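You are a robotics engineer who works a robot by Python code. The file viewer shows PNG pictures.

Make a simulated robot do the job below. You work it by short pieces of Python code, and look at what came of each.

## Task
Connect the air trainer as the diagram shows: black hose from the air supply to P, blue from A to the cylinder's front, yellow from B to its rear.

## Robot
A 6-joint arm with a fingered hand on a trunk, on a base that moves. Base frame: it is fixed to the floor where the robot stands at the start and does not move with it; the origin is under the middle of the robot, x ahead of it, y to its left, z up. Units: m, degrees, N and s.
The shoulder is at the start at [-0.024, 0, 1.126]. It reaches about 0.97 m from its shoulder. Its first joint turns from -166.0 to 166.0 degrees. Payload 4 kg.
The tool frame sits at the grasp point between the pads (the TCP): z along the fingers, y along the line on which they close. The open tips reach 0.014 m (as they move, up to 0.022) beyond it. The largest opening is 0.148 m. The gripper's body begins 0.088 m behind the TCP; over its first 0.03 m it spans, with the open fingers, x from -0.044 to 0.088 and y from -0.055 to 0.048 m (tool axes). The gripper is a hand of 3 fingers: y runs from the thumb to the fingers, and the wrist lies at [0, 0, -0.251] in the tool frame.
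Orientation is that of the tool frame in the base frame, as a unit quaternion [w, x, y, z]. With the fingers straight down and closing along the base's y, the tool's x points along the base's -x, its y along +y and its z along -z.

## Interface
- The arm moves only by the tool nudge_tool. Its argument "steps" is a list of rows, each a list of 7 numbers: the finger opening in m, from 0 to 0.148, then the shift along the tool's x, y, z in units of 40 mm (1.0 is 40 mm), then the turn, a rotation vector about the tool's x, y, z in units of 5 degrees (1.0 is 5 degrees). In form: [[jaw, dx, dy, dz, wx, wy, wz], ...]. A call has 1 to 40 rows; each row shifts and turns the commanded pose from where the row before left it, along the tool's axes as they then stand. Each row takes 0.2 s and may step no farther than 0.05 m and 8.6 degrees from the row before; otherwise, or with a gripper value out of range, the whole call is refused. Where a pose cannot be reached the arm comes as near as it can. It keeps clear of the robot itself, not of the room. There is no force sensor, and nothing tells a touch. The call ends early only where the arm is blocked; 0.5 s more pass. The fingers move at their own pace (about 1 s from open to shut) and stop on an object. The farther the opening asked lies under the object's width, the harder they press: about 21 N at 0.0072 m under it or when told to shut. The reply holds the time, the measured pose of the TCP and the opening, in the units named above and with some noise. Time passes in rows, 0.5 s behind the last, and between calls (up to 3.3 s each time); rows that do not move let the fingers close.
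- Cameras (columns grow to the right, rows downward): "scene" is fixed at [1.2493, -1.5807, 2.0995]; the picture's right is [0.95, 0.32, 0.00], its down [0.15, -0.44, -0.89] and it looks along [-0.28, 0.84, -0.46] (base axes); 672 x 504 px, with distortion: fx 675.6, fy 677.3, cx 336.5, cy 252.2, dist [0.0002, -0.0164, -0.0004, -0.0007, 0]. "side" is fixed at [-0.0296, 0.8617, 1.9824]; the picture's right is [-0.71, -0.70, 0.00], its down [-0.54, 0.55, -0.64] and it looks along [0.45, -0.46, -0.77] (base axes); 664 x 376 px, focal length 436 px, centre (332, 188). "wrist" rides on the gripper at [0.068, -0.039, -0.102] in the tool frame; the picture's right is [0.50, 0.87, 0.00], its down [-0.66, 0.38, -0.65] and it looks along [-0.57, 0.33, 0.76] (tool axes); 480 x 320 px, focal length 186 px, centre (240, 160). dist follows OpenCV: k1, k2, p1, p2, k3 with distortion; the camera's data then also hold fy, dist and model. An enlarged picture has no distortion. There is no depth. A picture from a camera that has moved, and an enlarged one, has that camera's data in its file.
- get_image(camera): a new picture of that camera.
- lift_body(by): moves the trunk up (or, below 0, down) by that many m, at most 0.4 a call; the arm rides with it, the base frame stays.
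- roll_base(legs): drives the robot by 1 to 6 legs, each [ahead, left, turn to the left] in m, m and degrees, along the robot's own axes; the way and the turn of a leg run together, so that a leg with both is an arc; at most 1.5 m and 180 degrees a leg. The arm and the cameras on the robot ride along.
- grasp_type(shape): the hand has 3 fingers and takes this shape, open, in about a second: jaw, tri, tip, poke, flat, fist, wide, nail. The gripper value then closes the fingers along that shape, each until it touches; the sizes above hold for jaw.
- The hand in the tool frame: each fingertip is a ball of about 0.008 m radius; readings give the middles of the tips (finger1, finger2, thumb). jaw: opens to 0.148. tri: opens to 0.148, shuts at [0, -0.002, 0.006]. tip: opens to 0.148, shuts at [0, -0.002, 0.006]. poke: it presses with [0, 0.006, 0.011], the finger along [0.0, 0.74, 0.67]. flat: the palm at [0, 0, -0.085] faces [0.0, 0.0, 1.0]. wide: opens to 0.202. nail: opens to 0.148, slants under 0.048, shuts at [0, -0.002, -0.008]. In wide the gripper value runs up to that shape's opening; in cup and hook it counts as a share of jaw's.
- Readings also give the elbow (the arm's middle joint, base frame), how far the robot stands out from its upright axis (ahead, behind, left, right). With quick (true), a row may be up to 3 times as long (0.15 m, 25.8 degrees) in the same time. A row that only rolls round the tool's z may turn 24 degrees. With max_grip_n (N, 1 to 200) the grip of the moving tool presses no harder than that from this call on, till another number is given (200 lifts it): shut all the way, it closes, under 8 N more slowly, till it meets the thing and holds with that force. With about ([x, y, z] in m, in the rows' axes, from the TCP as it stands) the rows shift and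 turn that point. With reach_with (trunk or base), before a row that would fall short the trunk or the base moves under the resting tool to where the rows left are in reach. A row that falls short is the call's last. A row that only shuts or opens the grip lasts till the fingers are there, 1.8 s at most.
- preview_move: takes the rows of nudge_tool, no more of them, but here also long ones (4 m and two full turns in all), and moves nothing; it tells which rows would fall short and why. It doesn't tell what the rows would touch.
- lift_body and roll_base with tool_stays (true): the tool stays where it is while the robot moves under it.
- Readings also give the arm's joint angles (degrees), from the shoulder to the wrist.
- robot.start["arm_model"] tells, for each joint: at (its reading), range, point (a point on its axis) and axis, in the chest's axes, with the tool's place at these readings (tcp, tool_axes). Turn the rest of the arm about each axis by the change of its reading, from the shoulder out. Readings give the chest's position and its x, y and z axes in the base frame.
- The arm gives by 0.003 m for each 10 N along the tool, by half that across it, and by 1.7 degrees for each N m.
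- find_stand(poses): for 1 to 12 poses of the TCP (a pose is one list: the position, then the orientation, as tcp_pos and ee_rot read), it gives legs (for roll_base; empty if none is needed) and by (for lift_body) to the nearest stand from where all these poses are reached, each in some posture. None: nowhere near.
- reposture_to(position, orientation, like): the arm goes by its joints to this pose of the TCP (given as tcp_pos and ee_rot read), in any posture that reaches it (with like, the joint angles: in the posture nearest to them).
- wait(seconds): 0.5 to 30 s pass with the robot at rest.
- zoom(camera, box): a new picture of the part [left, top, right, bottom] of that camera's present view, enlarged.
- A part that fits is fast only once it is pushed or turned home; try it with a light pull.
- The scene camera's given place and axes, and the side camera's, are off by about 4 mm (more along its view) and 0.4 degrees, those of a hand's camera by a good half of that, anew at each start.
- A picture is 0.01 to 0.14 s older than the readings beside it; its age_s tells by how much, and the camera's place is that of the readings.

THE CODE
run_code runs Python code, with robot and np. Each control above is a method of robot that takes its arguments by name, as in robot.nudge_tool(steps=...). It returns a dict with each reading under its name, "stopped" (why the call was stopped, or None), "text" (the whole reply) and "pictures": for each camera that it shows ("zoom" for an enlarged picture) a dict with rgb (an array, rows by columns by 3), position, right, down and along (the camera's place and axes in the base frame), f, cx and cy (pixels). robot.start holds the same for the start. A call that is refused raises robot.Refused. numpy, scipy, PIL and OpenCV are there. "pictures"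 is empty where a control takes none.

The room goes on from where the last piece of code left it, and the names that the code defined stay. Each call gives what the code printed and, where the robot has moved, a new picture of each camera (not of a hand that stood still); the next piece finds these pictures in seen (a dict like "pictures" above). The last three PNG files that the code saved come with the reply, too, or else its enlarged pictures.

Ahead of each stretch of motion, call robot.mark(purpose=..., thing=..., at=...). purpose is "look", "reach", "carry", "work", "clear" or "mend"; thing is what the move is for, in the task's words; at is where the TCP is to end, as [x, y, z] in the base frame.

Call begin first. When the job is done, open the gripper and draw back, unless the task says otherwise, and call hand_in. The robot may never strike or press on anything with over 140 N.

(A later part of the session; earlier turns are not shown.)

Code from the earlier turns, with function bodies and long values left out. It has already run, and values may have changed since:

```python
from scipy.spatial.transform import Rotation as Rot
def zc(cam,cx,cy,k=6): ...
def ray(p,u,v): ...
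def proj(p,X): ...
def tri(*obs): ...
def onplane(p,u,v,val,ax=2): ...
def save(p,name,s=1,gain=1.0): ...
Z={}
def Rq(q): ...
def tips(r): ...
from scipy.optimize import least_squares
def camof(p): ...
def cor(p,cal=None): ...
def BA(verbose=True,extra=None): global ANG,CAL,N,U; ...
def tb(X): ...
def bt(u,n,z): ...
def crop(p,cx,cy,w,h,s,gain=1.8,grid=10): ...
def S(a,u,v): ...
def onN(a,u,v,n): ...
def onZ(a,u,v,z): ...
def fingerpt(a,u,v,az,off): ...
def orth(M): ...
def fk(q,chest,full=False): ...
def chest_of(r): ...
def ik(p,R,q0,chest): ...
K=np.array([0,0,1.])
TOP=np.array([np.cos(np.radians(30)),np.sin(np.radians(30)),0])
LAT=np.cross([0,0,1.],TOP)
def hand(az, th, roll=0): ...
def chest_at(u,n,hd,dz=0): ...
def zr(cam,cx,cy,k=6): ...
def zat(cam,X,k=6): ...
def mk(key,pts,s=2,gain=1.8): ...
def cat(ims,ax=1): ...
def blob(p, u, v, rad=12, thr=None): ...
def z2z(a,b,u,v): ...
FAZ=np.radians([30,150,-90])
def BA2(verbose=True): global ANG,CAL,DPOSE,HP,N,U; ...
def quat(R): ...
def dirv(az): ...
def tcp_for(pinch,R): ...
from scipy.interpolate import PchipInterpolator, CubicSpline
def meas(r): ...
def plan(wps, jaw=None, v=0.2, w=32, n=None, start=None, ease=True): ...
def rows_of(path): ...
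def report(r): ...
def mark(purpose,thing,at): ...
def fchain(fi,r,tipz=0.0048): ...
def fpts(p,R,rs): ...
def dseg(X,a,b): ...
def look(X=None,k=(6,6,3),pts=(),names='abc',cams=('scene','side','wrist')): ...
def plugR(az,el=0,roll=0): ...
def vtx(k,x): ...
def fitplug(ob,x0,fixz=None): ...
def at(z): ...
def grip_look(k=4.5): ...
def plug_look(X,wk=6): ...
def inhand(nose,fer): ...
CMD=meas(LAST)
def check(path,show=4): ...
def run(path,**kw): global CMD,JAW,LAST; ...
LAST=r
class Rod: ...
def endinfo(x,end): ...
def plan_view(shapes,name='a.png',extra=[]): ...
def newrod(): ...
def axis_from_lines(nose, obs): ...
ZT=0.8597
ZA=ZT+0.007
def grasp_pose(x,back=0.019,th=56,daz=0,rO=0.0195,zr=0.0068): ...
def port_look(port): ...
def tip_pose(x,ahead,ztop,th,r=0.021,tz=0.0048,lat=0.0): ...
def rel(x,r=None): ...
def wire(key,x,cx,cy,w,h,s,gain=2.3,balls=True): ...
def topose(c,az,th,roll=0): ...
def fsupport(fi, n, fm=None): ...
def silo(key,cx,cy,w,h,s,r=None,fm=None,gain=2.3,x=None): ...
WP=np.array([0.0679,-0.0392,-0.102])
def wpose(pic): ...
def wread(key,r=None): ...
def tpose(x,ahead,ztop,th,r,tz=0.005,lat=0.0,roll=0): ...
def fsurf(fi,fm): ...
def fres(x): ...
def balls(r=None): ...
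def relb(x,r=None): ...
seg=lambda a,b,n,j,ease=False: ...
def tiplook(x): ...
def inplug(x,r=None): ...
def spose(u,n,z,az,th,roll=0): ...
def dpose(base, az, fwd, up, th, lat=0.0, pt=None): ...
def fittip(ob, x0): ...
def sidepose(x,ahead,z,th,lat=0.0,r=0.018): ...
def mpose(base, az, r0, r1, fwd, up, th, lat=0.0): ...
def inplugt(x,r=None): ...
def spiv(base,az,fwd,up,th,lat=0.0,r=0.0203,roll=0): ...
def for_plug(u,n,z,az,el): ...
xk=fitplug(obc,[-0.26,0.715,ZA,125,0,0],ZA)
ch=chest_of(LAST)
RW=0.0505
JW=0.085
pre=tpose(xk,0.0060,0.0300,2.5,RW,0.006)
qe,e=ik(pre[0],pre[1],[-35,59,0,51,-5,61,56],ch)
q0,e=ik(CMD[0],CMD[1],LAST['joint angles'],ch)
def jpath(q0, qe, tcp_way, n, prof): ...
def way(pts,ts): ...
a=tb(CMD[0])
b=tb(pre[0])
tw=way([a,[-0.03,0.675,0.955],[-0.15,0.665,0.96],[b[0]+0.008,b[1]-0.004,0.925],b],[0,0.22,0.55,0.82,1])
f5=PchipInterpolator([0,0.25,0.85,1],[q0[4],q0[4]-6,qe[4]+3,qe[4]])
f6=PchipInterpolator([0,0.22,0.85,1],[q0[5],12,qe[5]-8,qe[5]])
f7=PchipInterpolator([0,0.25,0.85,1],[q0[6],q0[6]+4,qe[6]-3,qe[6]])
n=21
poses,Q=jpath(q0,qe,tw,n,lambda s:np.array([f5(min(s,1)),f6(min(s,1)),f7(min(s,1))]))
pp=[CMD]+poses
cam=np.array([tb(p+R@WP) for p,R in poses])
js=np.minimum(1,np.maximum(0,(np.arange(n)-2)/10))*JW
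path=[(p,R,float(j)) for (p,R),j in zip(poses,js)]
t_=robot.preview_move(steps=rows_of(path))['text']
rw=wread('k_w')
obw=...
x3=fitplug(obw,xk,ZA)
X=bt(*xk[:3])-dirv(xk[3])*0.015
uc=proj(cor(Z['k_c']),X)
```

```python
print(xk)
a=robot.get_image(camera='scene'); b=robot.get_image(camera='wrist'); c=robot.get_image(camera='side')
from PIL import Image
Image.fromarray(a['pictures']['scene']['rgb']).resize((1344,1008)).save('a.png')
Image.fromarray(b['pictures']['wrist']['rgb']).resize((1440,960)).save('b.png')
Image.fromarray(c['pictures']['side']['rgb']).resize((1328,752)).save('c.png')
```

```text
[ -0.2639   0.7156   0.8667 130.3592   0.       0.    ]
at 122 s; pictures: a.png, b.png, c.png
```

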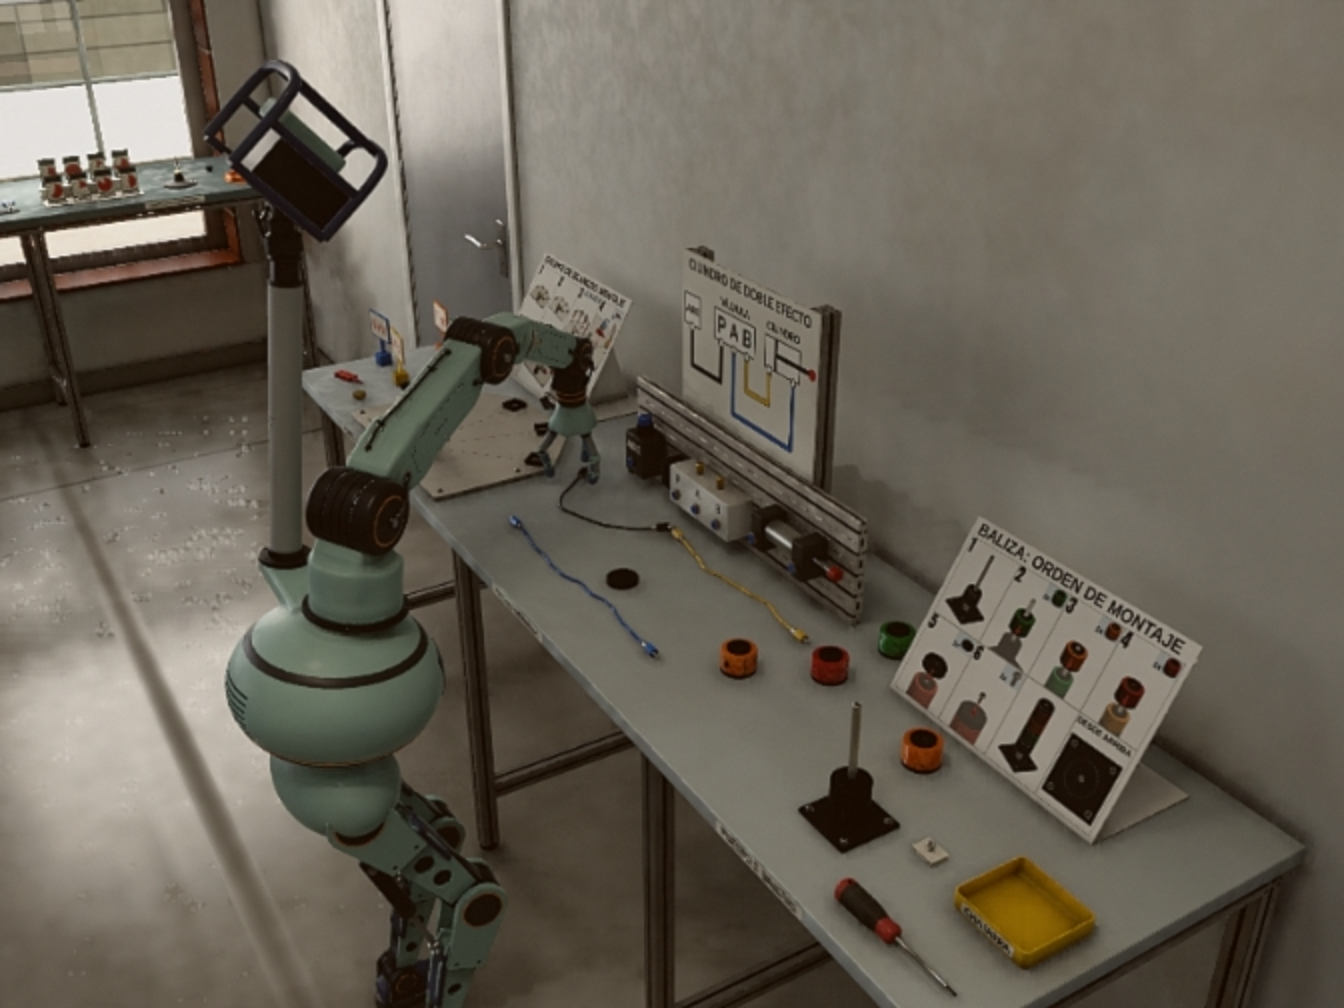

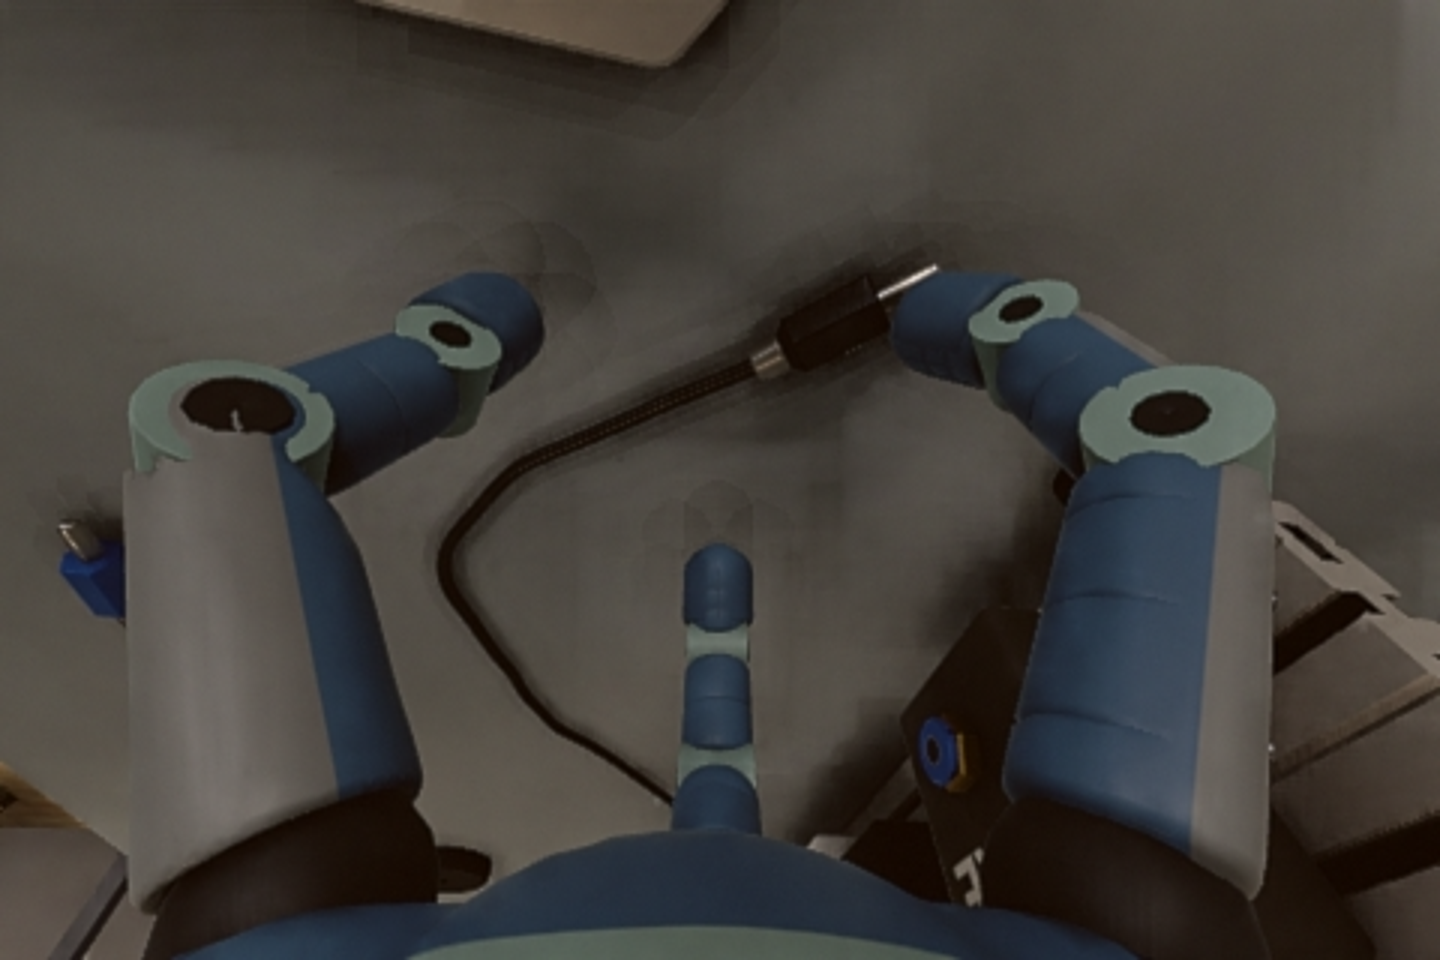

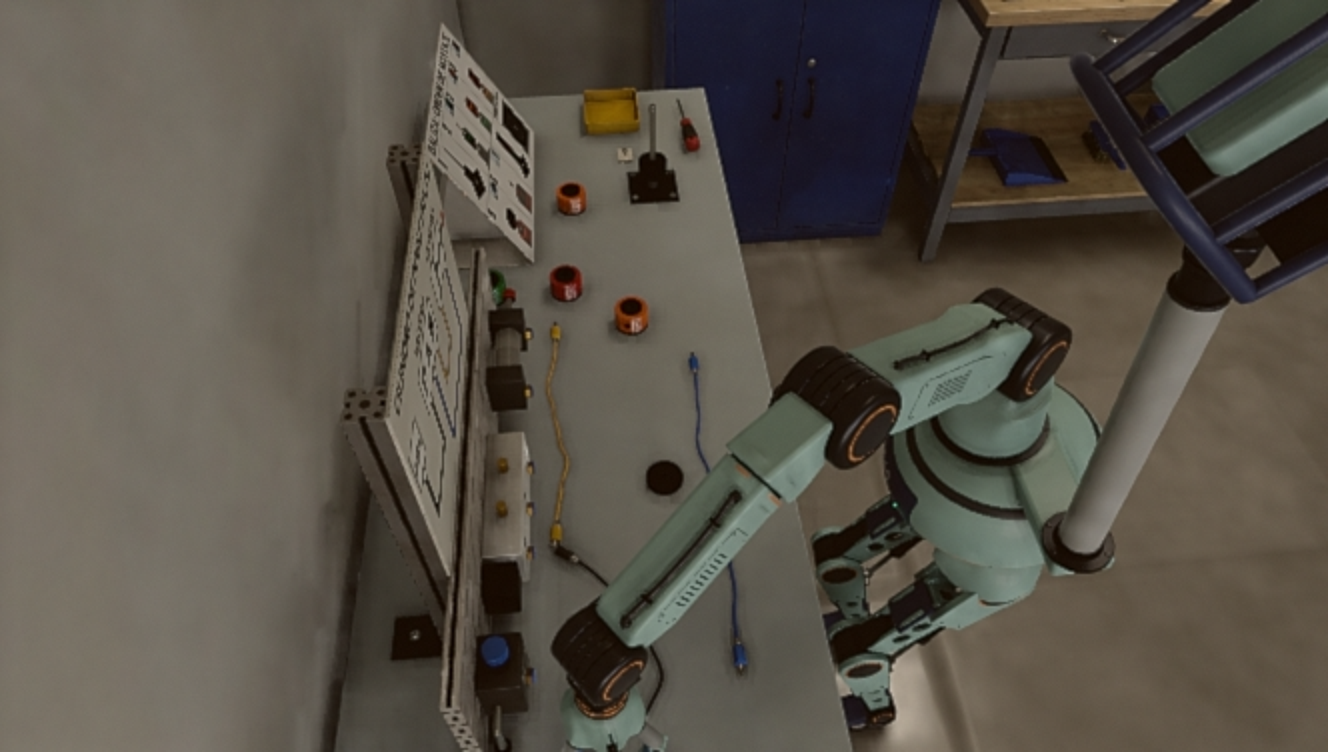

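```python
print(K, U, N, dirv(130.4), TOP, LAT, FAZ)
print(fpts(np.zeros(3),np.eye(3),[0.0125]*3))
B0=(CMD[0].copy(),CMD[1].copy())
az=130.0
def dl(base,f,u,l=0):
    return (base[0]+dirv(az)*f*1e-3+K*u*1e-3+dirv(az+90)*l*1e-3, base[1])
pth=plan([dl(B0,2.5,-6)],jaw=0.085,n=2)
print(pth[0])
```

```text
[0. 0. 1.] [ 0.7683 -0.6401  0.    ] [0.6401 0.7683 0.    ] [-0.0105  0.9999  0.    ] [0.866 0.5   0.   ] [-0.5    0.866  0.   ] [ 0.5236  2.618  -1.5708]
[[ 0.0333  0.0192 -0.085 ]
 [ 0.0343  0.0198 -0.0793]
 [ 0.0354  0.0204 -0.0736]
 [ 0.0364  0.021  -0.0679]
 [ 0.0374  0.0216 -0.0622]
 [ 0.0384  0.0222 -0.0566]
 [ 0.0394  0.0227 -0.0509]
 [ 0.0404  0.0233 -0.0452]
 [ 0.0414  0.0239 -0.0395]
 [ 0.0414  0.0239 -0.0395]
 [ 0.0396  0.0229 -0.0358]
 [ 0.0378  0.0218 -0.0321]
 [ 0.036   0.0208 -0.0284]
 [ 0.0342  0.0197 -0.0248]
 [ 0.0324  0.0187 -0.0211]
 [ 0.0306  0.0177 -0.0174]
 [ 0.0288  0.0166 -0.0137]
 [ 0.027   0.0156 -0.01  ]
 [ 0.027   0.0156 -0.01  ]
 [ 0.025   0.0144 -0.0082]
 [ 0.023   0.0133 -0.0063]
 [ 0.0209  0.0121 -0.0044]
 [ 0.0189  0.0109 -0.0026]
 [ 0.0169  0.0098 -0.0007]
 [ 0.0149  0.0086  0.0011]
 [ 0.0128  0.0074  0.0029]
 [ 0.0108  0.0063  0.0048]
 [-0.0333  0.0192 -0.085 ]
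 [-0.0343  0.0198 -0.0793]
 [-0.0354  0.0204 -0.0736]
 [-0.0364  0.021  -0.0679]
 [-0.0374  0.0216 -0.0622]
 [-0.0384  0.0222 -0.0566]
 [-0.0394  0.0227 -0.0509]
 [-0.0404  0.0233 -0.0452]
 [-0.0414  0.0239 -0.0395]
 [-0.0414  0.0239 -0.0395]
 [-0.0396  0.0229 -0.0358]
 [-0.0378  0.0218 -0.0321]
 [-0.036   0.0208 -0.0284]
 [-0.0342  0.0197 -0.0248]
 [-0.0324  0.0187 -0.0211]
 [-0.0306  0.0177 -0.0174]
 [-0.0288  0.0166 -0.0137]
 [-0.027   0.0156 -0.01  ]
 [-0.027   0.0156 -0.01  ]
 [-0.025   0.0144 -0.0082]
 [-0.023   0.0133 -0.0063]
 [-0.0209  0.0121 -0.0044]
 [-0.0189  0.0109 -0.0026]
 [-0.0169  0.0098 -0.0007]
 [-0.0149  0.0086  0.0011]
 [-0.0128  0.0074  0.0029]
 [-0.0108  0.0063  0.0048]
 [ 0.     -0.0385 -0.085 ]
 [ 0.     -0.0397 -0.0793]
 [ 0.     -0.0408 -0.0736]
 [ 0.     -0.042  -0.0679]
 [ 0.     -0.0431 -0.0622]
 [ 0.     -0.0443 -0.0566]
 [ 0.     -0.0455 -0.0509]
 [ 0.     -0.0466 -0.0452]
 [ 0.     -0.0478 -0.0395]
 [ 0.     -0.0478 -0.0395]
 [ 0.     -0.0457 -0.0358]
 [ 0.     -0.0436 -0.0321]
 [ 0.     -0.0416 -0.0284]
 [ 0.     -0.0395 -0.0248]
 [ 0.     -0.0374 -0.0211]
 [ 0.     -0.0353 -0.0174]
 [ 0.     -0.0333 -0.0137]
 [ 0.     -0.0312 -0.01  ]
 [ 0.     -0.0312 -0.01  ]
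 [ 0.     -0.0289 -0.0082]
 [ 0.     -0.0265 -0.0063]
 [ 0.     -0.0242 -0.0044]
 [ 0.     -0.0219 -0.0026]
 [ 0.     -0.0195 -0.0007]
 [ 0.     -0.0172  0.0011]
 [ 0.     -0.0148  0.0029]
 [ 0.     -0.0125  0.0048]]
(array([0.2574, 0.6759, 0.8903]), array([[-0.5085,  0.8611, -0.0004],
       [ 0.8603,  0.508 ,  0.0436],
       [ 0.0378,  0.0218, -0.999 ]]), 0.085)
at 122 s; pictures: none, as the robot has not moved
```

```python
def P3(base,f,u,j,l=0):
    p,R=dl(base,f,u,l); return (p,R,j)
pth=[P3(B0,1.2,-3,0.085),P3(B0,2.5,-7.5,0.085),P3(B0,2.7,-11,0.085),P3(B0,3.8,-13.2,0.085),P3(B0,5.0,-15.3,0.085),P3(B0,6.0,-17.1,0.085)]
mark('reach','black hose plug',pth[-1][0])
r=run(pth)
print(rel(xk,r))
plug_look(bt(*xk[:3]))
```

```text
t 123.2 stopped None tcp [-238.6868  684.9048  877.6   ] err mm [-0.7415 -2.7829  1.4085] err deg [0.3  0.4  0.36]
 grip 0.0844 tips(top,lat,z) [[51.3, 0.9, 6.3], [-24.2, 43.4, 5.6], [-24.9, -43.4, 6.5]] q [-35.1, 58.5, 0.0, 52.4, -4.5, 60.1, 55.6]
tips rel hex front/table [[11.9, 0.1, 14.3], [-63.3, -43.0, 11.0], [-64.5, 43.8, 10.2]]
None
at 123 s; pictures: scene, wrist, side, a.png, b.png
```

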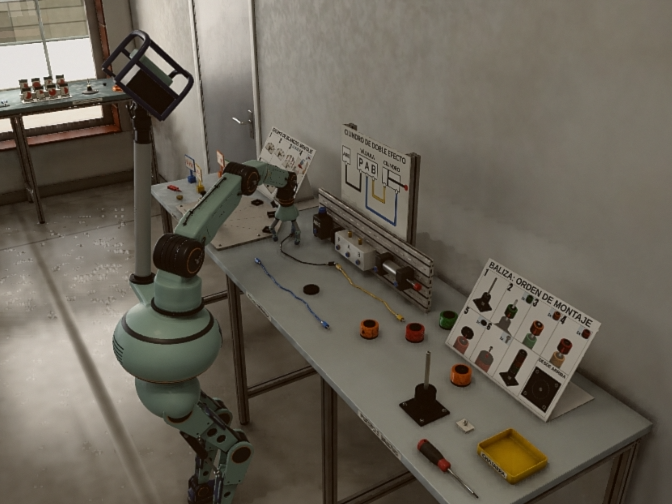

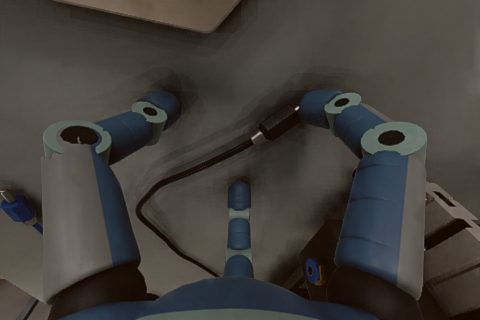

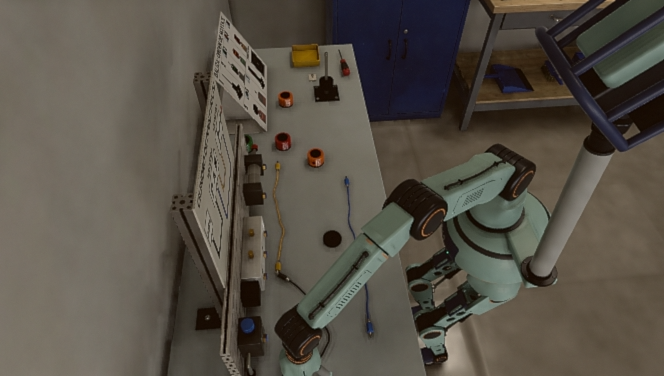

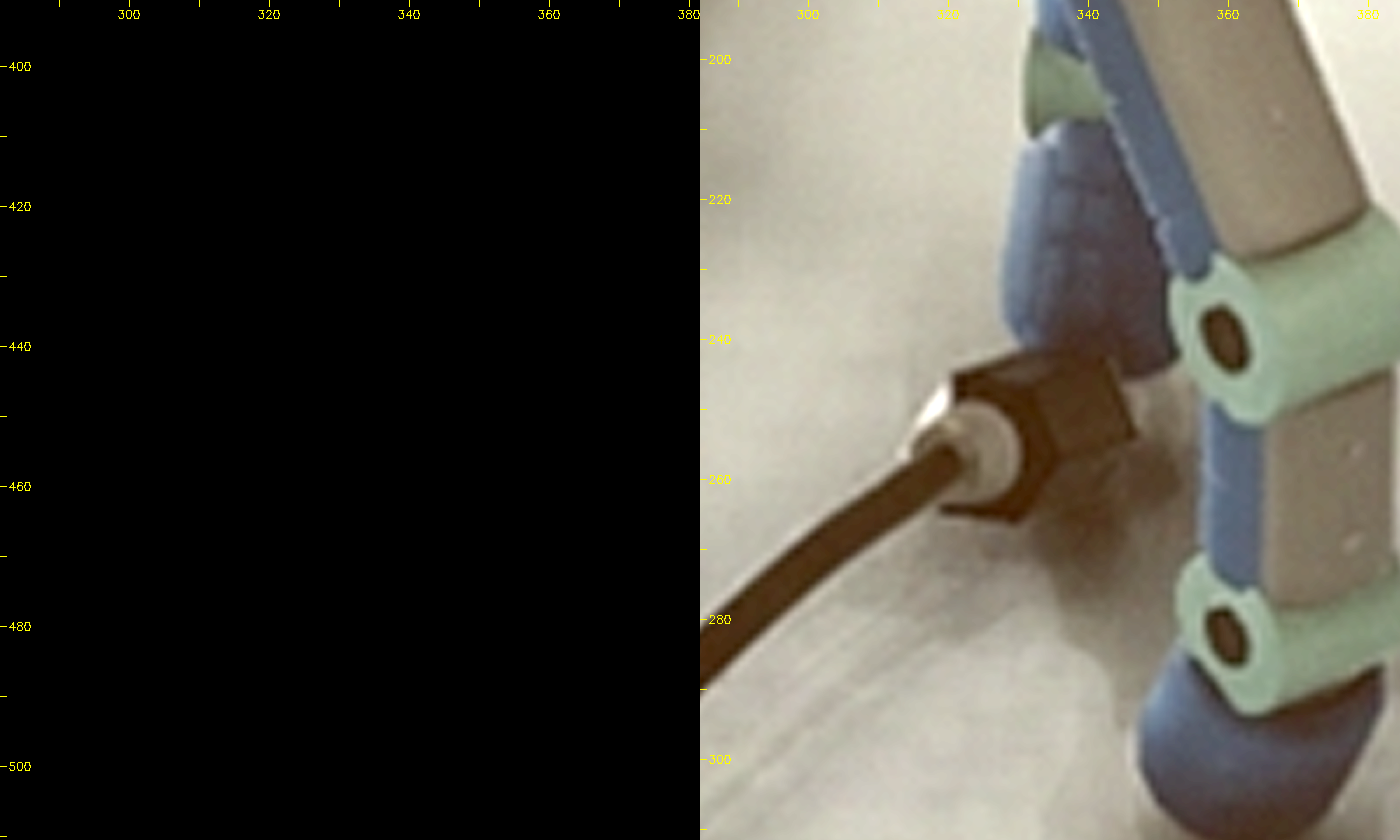

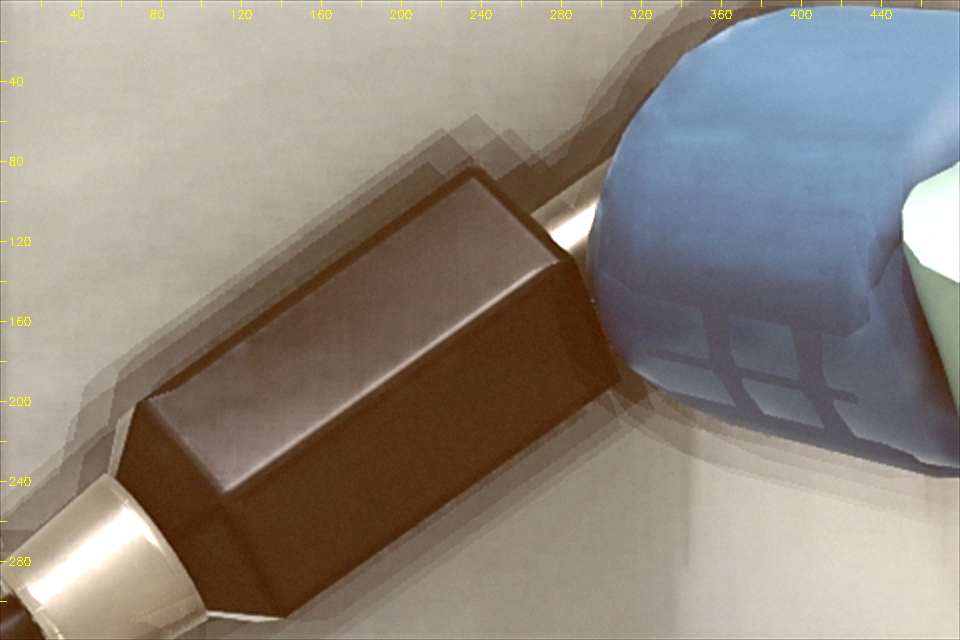

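```python
Xh=bt(*xk[:3])-dirv(130)*0.045+K*0.008
Z['h_c']=zat('scene',Xh,8)
Z['h_w']=zat('wrist',Xh,2.5)
print(type(Z['h_c']), Z['h_c'].keys())
save(Z['h_c'],'a.png',2,2.0); save(Z['h_w'],'b.png',3,2.0)
```

```text
<class 'dict'> dict_keys(['position', 'right', 'down', 'along', 'f', 'cx', 'cy', 'age_s', 'rgb'])
at 123 s; pictures: a.png, b.png
```

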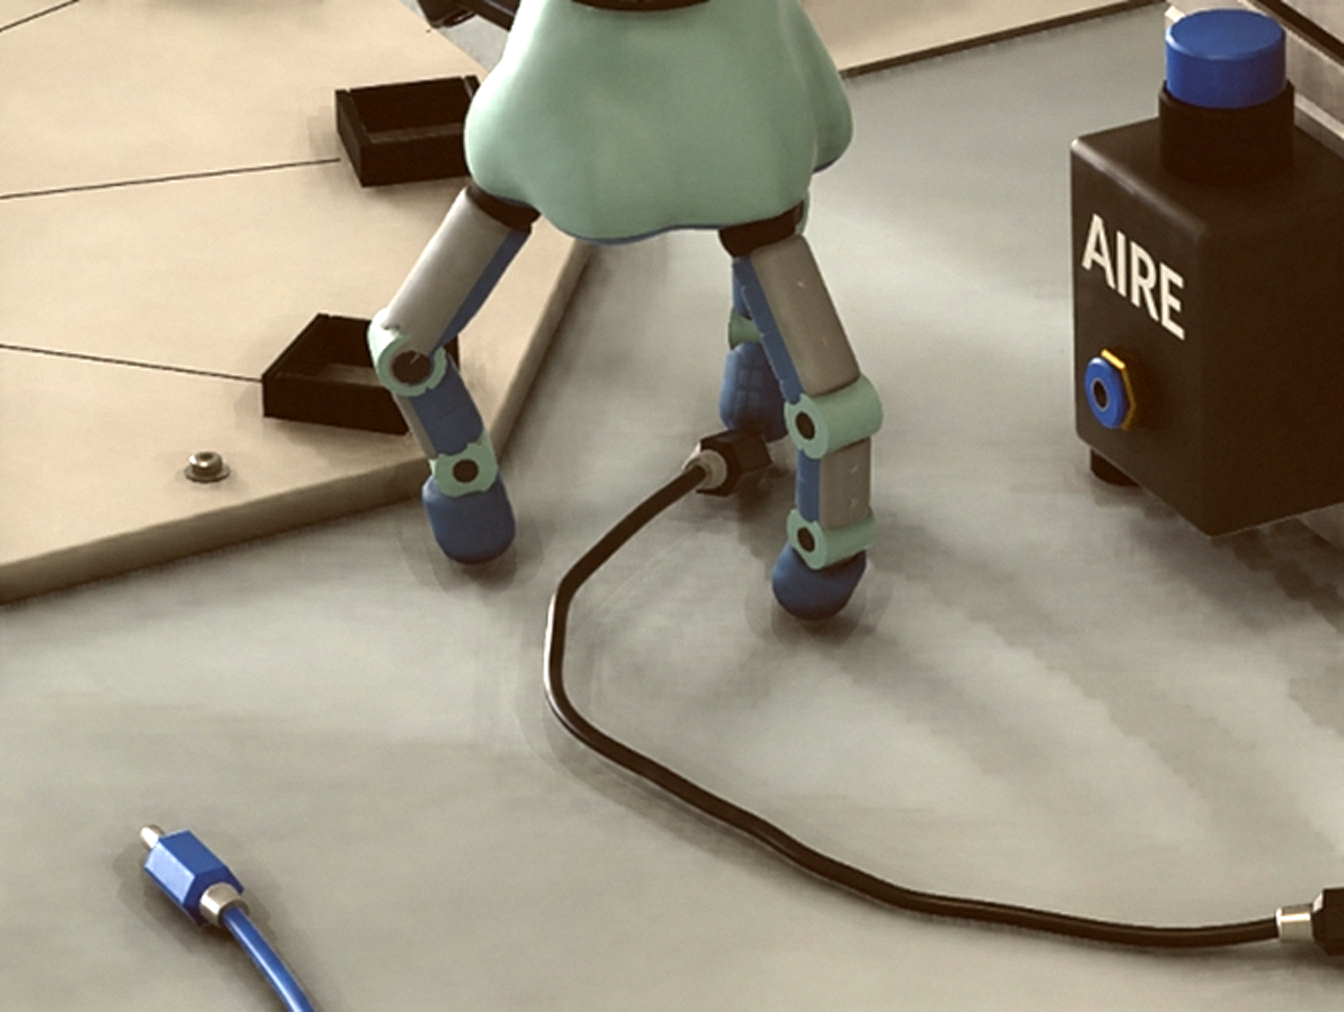

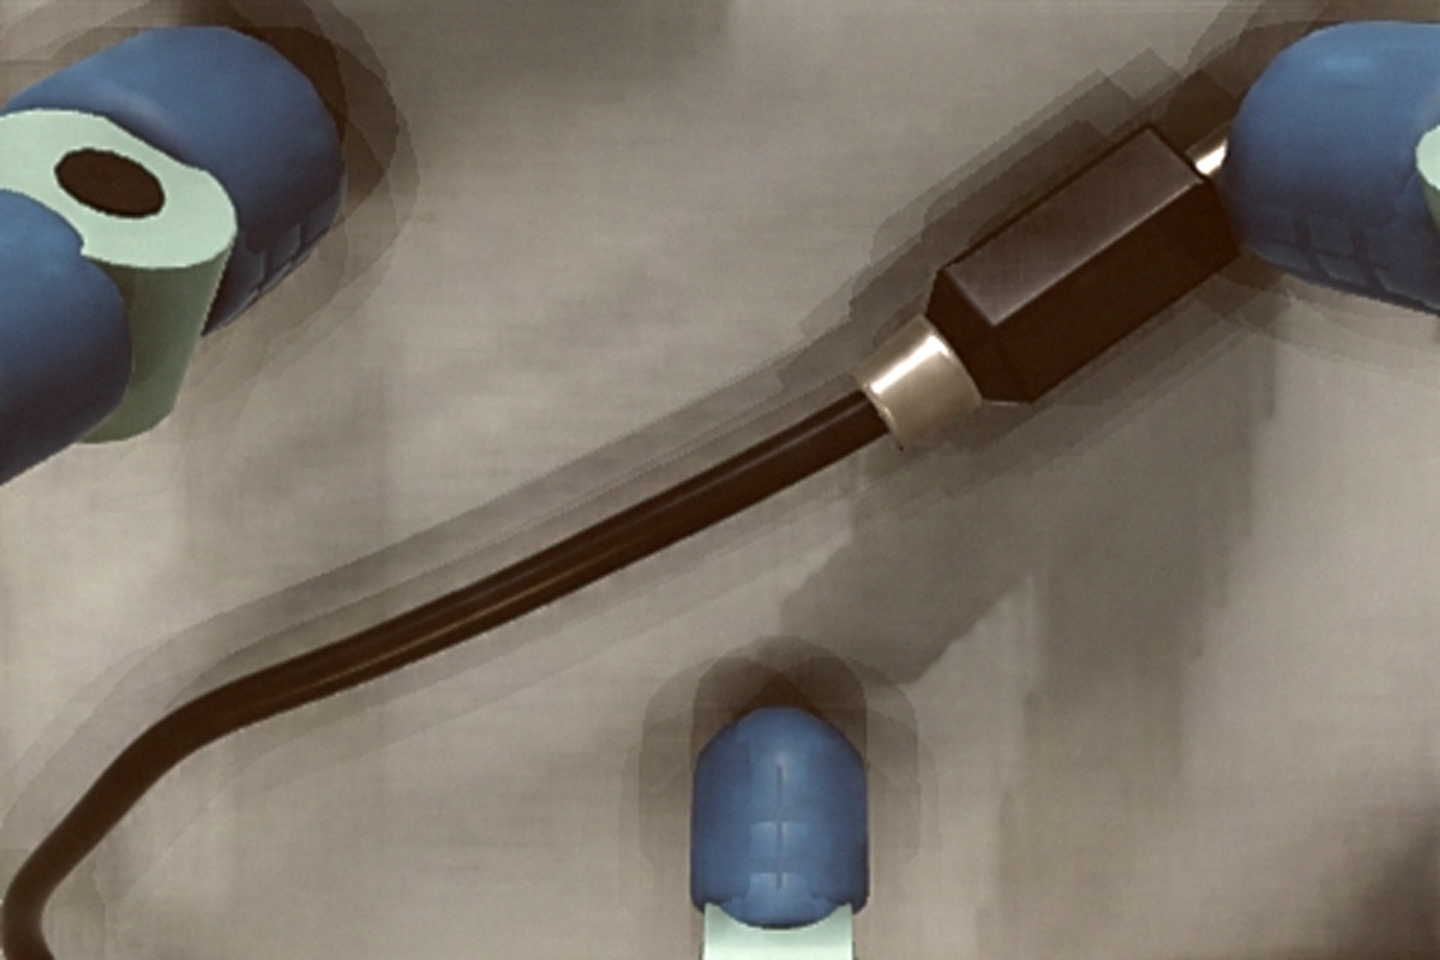

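```python
def curve3d(pa,la,pb,lb):
    # for each point of picture a, find point on polyline of b with closest rays
    out=[]
    lb=np.array(lb,float)
    dense=np.concatenate([np.linspace(lb[i],lb[i+1],60) for i in range(len(lb)-1)])
    rb=[ray(pb,*q) for q in dense]
    for q in la:
        ra=ray(pa,*q)
        best=None
        for r2 in rb:
            o1,d1=ra; o2,d2=r2
            A=np.array([d1,-d2]).T
            t=np.linalg.lstsq(A,o2-o1,rcond=None)[0]
            e=np.linalg.norm(o1+t[0]*d1-o2-t[1]*d2)
            if best is None or e<best[0]: best=(e,o1+t[0]*d1)
        out.append(best)
    return out
print(ray(Z['h_w'],100,100))
lw=np.array([(880,410),(750,475),(600,555),(450,628),(300,688),(200,725)])/3
lc=np.array([(712,464),(700,470),(660,500),(620,535),(590,565),(566,592),(555,630),(553,680)])/2
res=curve3d(cor(Z['h_w']) if False else Z['h_w'],lw,Z['h_c'],lc)
X0=bt(*xk[:3])
for e,X in res:
    d=X-X0; print(round(e*1e3,2), np.round([d@dirv(130)*1e3,d@dirv(220)*1e3,(X[2]-ZT)*1e3],1))
print(Z['h_c']['position'], Z['h_w']['position'])
```

```text
(array([0.1867, 0.7128, 0.9816]), array([ 0.2645, -0.4743, -0.8397]))
0.04 [-31.6  -9.4   1.3]
0.03 [-47.2  -9.2   1.8]
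0.04 [-67.5 -10.7   1. ]
2.98 [-93.7 -15.9  -6.8]
14.97 [-111.6  -10.8   -1.5]
22.96 [-122.5   -6.8    2.4]
[ 1.2493 -1.5807  2.0995] [0.1867 0.7128 0.9816]
at 123 s; pictures: none, as the robot has not moved
```

```python
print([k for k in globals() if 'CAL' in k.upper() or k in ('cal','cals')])
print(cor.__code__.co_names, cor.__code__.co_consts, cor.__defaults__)
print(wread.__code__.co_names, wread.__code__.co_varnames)
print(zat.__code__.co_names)
pc=cor(Z['h_c']); 
print(pc['position'], pc['along'], Z['h_c']['along'])
pw=Z['h_w']
try:
    pw=cor(Z['h_w']); print(pw['position'],Z['h_w']['position'])
except Exception as e: print('err',e)
res=curve3d(pw,lw,pc,lc)
for e,X in res:
    d=X-X0; print(round(e*1e3,2), np.round([d@dirv(130)*1e3,d@dirv(220)*1e3,(X[2]-ZT)*1e3],1))
```

```text
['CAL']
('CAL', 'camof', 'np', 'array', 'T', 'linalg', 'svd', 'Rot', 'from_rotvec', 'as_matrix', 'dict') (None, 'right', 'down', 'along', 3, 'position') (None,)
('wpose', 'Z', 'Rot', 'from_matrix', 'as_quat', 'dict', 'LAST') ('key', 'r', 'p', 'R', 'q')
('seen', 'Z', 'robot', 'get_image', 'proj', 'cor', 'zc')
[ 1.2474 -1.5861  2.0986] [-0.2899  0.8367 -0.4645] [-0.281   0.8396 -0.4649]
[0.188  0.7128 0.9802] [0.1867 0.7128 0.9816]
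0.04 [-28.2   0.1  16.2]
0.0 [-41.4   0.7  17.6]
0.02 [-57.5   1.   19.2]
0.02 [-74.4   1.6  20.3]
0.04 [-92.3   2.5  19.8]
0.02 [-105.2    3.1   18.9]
at 123 s; pictures: none, as the robot has not moved
```

```python
mark('reach','black hose plug',CMD[0])
r=run([(CMD[0],CMD[1],0.0)],max_grip_n=1.5)
print(rel(xk,r))
def hose_look(X,k=8,kw=2.5):
    Z['h_c']=zat('scene',X,k); Z['h_w']=zat('wrist',X,kw)
    save(Z['h_c'],'a.png',2,2.0); save(Z['h_w'],'b.png',3,2.0)
hose_look(Xh,12)
```

```text
t 126.9 stopped None tcp [-238.0981  683.5731  877.8   ] err mm [-0.1527 -4.1146  1.6085] err deg [0.21 0.26 0.62]
 grip 0.0159 tips(top,lat,z) [[52.8, 0.6, 6.0], [-4.6, 10.5, 7.3], [-2.0, -3.5, 7.8]] q [-35.1, 58.6, 0.0, 52.3, -4.6, 60.2, 55.6]
tips rel hex front/table [[11.9, 1.0, 14.7], [-45.2, -9.5, 10.6], [-42.8, 4.5, 10.2]]
None
at 127 s; pictures: scene, wrist, side, a.png, b.png
```

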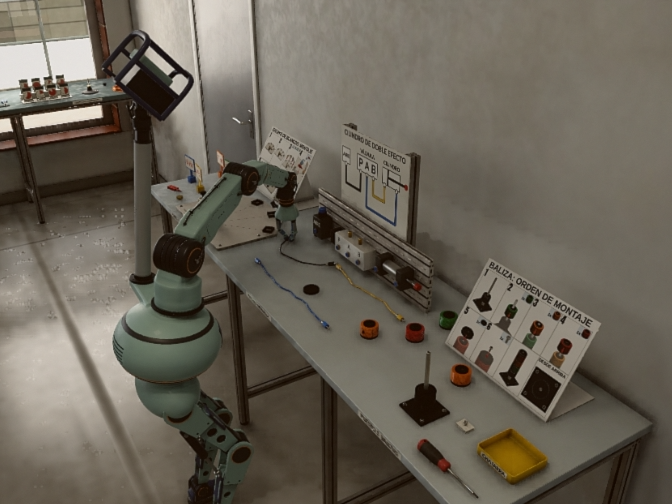

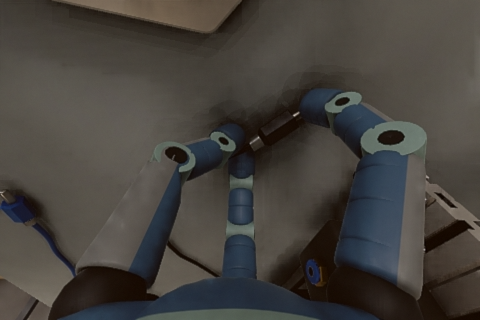

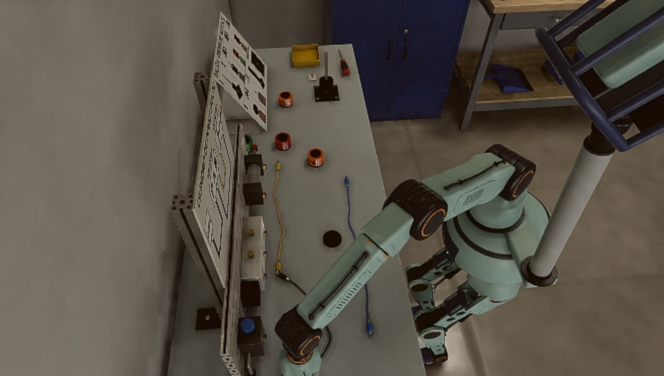

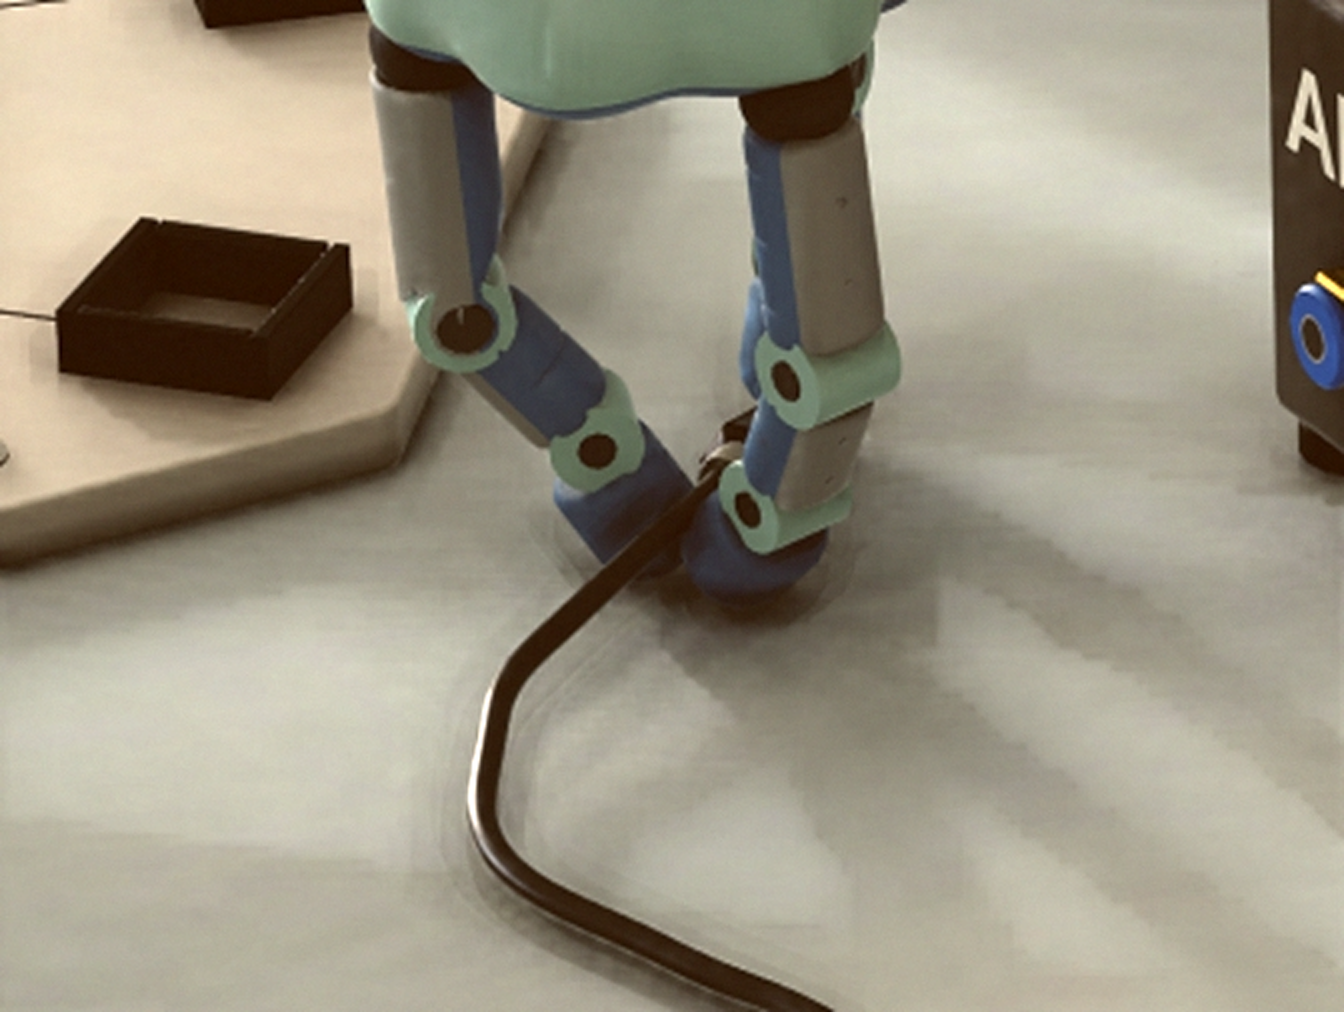

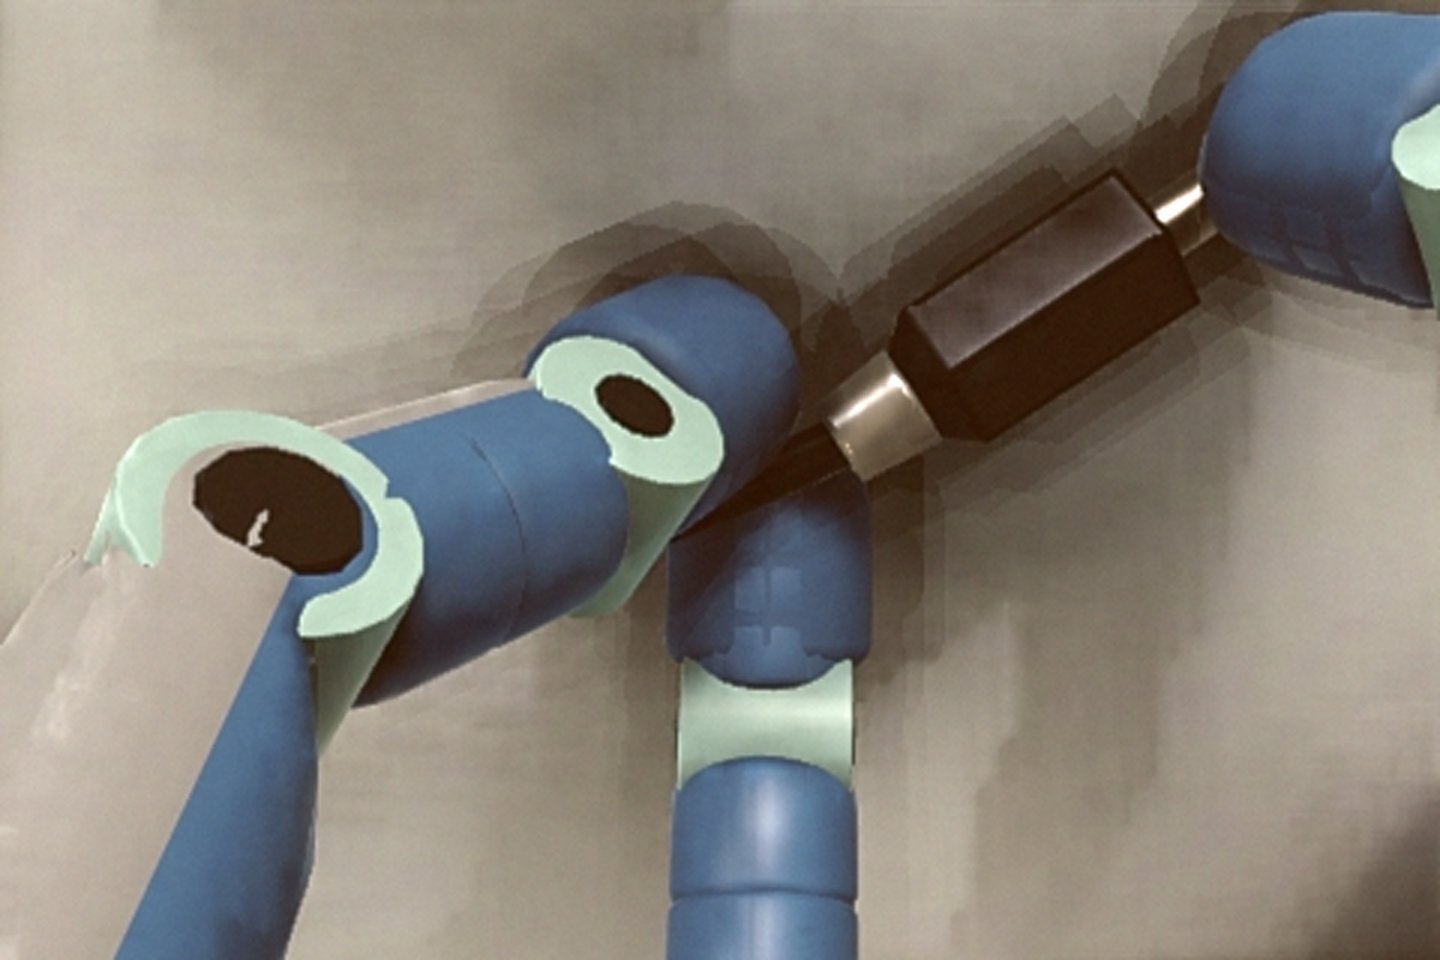

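```python
print(LAST['text'])
ch=chest_of(LAST)
q0=np.array(LAST['joint angles'] if 'joint angles' in LAST else LAST['joint_angles'],float)
print(q0)
pm,Rm=meas(LAST)
pf,Rf=fk(q0,ch)[:2]
print((pf-pm)*1e3, Rot.from_matrix(Rf@Rm.T).as_rotvec(degrees=True))
piv=-0.0033*TOP+0.0035*LAT+np.array([0,0,0.0073])
Pv=CMD[0]+CMD[1]@piv
print(tb(Pv),(Pv[2]-ZT)*1e3)
for azz in (120,123,125,127,130):
    for th in (20,30,40,50,57):
        R=hand(azz,th); p=Pv-R@piv
        qs=q0.copy(); qs[5]=60-1.7*th; qs[4]=0; qs[6]=53
        o=ik(p,R,qs,ch)
        print(azz,th,np.round(o[0] if isinstance(o,tuple) else o,1), o[1:] if isinstance(o,tuple) else '')
```

```text
t: 126.9
tcp_pos: [0.2546, 0.6776, 0.8778]
ee_rot: [-0.013, 0.491, 0.871, 0.021]
grip_width: 0.0159
shape: jaw
fingertips: [[0.0454, 0.0269, 0.006], [-0.0092, 0.0068, 0.0073], [0.0, -0.004, 0.0078]]
joint angles: [-35.1, 58.6, 0.0, 52.3, -4.6, 60.2, 55.6]
elbow: [0.2329, 0.3431, 1.2487]
joints allow a turn about the tool's z of: [110.0, -220.0]
trunk travel left (down, up): [-0.275, 0.041]
robot x, y, heading: [0.21, 0.0068, 49.7]
stands out: [0.607, 0.278, 0.499, 0.26]
chest position: [0.1704, -0.0336, 1.1294]
chest axes: [[0.642, 0.7553, -0.1318], [-0.762, 0.6476, 0.0], [0.0853, 0.1004, 0.9913]]
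[-35.1  58.6   0.   52.3  -4.6  60.2  55.6]
[-0.0715  0.5291 -1.4179] [-0.0389 -0.0299 -0.1809]
[-0.2333  0.6877  0.8688] 9.054514271688575
120 20 [-35.5  47.8   0.   78.  -12.   28.6  73.5] (np.float64(1.2656751101560313e-15),)
120 30 [ -35.7   44.6    0.    88.9 -391.6   12.   453. ] (np.float64(1.432649105120518e-15),)
120 40 [-35.8  43.6   0.   97.4  42.2  -9.8  19.2] (np.float64(1.8692331329546853e-15),)
120 50 [-35.8  44.7   0.  103.6  15.7 -25.5  45.6] (np.float64(1.2565500605061336e-15),)
120 57 [-35.8  46.6   0.  106.5  11.  -37.1  50.2] (np.float64(1.2878597302767299e-15),)
123 20 [-35.1  47.7   0.   78.1  -9.5  28.3  68.1] (np.float64(1.803295990727531e-15),)
123 30 [ -35.    44.5    0.    89.  -383.3   11.   441.8] (np.float64(3.342554505257454e-15),)
123 40 [-34.9  43.5   0.   97.5  28.6  -8.4  29.7] (np.float64(2.893347621771007e-15),)
123 50 [-34.7  44.6   0.  103.8   8.2 -24.9  49.8] (np.float64(1.841512297149979e-15),)
123 57 [-34.5  46.5   0.  106.7   4.9 -36.7  52.9] (np.float64(2.2706146764319924e-15),)
125 20 [-34.8  47.7   0.   78.1  -7.8  28.2  64.5] (np.float64(1.365122032572779e-15),)
125 30 [ -34.6   44.5    0.    89.  -377.    10.6  433.5] (np.float64(1.2678853249033208e-15),)
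125 40 [-34.3  43.4   0.   97.6  17.4  -7.7  38.9] (np.float64(1.8907728241956037e-15),)
125 50 [-33.9  44.5   0.  103.8   3.  -24.6  52.8] (np.float64(1.2575698432651174e-15),)
125 57 [-33.6  46.4   0.  106.8   0.8 -36.4  54.7] (np.float64(1.823707026917711e-15),)
127 20 [-34.5  47.6   0.   78.1  -6.1  28.1  60.9] (np.float64(6.541290043361833e-16),)
127 30 [ -34.1   44.5    0.    89.   169.9  -10.4 -115.3] (np.float64(1.2542523039759187e-15),)
127 40 [-33.7  43.4   0.   97.5   4.4  -7.2  49.7] (np.float64(1.3756240835790317e-15),)
127 50 [-33.1  44.4   0.  103.8  -2.2 -24.4  55.8] (np.float64(1.2886132425912973e-15),)
127 57 [-32.7  46.3   0.  106.7  -3.4 -36.2  56.6] (np.float64(1.0762892999726862e-15),)
130 20 [-34.1  47.6   0.   78.1  -3.6  28.2  55.4] (np.float64(1.3318549504120594e-15),)
130 30 [-33.4  44.4   0.   88.9   0.3  10.6  51.3] (np.float64(1.509648584776868e-15),)
130 40 [-32.7  43.4   0.   97.4 -16.7  -7.   67.8] (np.float64(1.1683015523686142e-15),)
130 50 [-32.   44.4   0.  103.6 -10.2 -24.2  60.5] (np.float64(1.6405700862583467e-15),)
130 57 [-31.4  46.3   0.  106.5  -9.7 -35.9  59.4] (np.float64(2.7538568319381515e-15),)
at 127 s; pictures: none, as the robot has not moved
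```

```python
from scipy.optimize import least_squares
def pivpath(q0,qe,piv,Ps,ss,chest,jaw):
    """wrist joints interpolated; joints 1,2,4 keep the tool point piv on Ps[i]"""
    out=[];qs=[];q=q0.copy()
    for P,s in zip(Ps,ss):
        w=q0+(qe-q0)*s
        def f(x):
            qq=w.copy(); qq[[0,1,3]]=x; qq[2]=0
            p,R=fk(qq,chest)[:2]; return (p+R@piv-P)*1e3
        x=least_squares(f,q[[0,1,3]]).x
        q=w.copy(); q[[0,1,3]]=x; q[2]=0
        p,R=fk(q,chest)[:2]
        out.append((p,R,jaw)); qs.append(q.copy())
    return out,qs
qc=ik(CMD[0],CMD[1],q0,ch)[0]; print(np.round(qc,1))
Pe=Pv+K*0.003-dirv(130)*0.002
Re=hand(127.5,57); qe=ik(Pe-Re@piv,Re,np.array([-32.7,46.3,0,106.7,-3.4,-36.2,56.6]),ch)[0]; print(np.round(qe,1))
ss=np.array([0.2,0.46,0.7,0.89,1.0])
Ps=[Pv+K*0.003*min(1,s*3)-dirv(130)*0.002*s for s in ss]
pth,qs=pivpath(qc,qe,piv,Ps,ss,ch,0.0)
def azth(R):
    z=R[:,2]; t=R@TOP
    f=z*0+ (t*np.cos(0))  # forward horizontal from top and z
    th=np.degrees(np.arctan2(t[2],-z[2]))
    h=np.cos(np.radians(th))*t+np.sin(np.radians(th))*z
    return round(np.degrees(np.arctan2(h@N,h@U)),1),round(th,1),round(np.degrees(np.arcsin((R@LAT)[2])),1)
for (p,R,j),q in zip(pth,qs): print(azth(R),np.round(q,1))
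rows=rows_of(pth); print(np.round(rows,2))
print(robot.preview_move(steps=rows)['text'])
```

```text
[-34.9  59.5   0.   50.4  -4.6  61.5  55.8]
[-32.5  45.8   0.  107.3  -4.4 -36.2  57. ]
(np.float64(130.3), np.float64(12.5), np.float64(0.3)) [-34.6  51.3   0.   68.1  -4.6  41.9  56. ]
(np.float64(129.7), np.float64(26.6), np.float64(0.5)) [-33.9  44.9   0.   85.9  -4.5  16.6  56.4]
(np.float64(128.8), np.float64(40.0), np.float64(0.4)) [-33.3  42.9   0.   97.9  -4.5  -6.9  56.7]
(np.float64(128.0), np.float64(50.7), np.float64(0.2)) [-32.8  44.1   0.  104.6  -4.5 -25.4  56.9]
(np.float64(127.5), np.float64(57.0), np.float64(0.0)) [-32.5  45.8   0.  107.3  -4.4 -36.2  57. ]
[[ 0.   -0.03 -0.02 -0.06 -1.05  1.7   0.  ]
 [ 0.   -0.05 -0.03 -0.05 -1.48  2.41  0.1 ]
 [ 0.   -0.05 -0.03 -0.02 -1.41  2.27  0.16]
 [ 0.   -0.04 -0.02 -0.02 -1.14  1.81  0.15]
 [ 0.   -0.02 -0.01 -0.01 -0.68  1.07  0.09]]
every row is in reach
fingertips at the last pose, as now bent (base frame): [[0.256, 0.702, 0.919], [0.265, 0.672, 0.871], [0.252, 0.674, 0.873]]
at 127 s; pictures: scene, wrist, side
```

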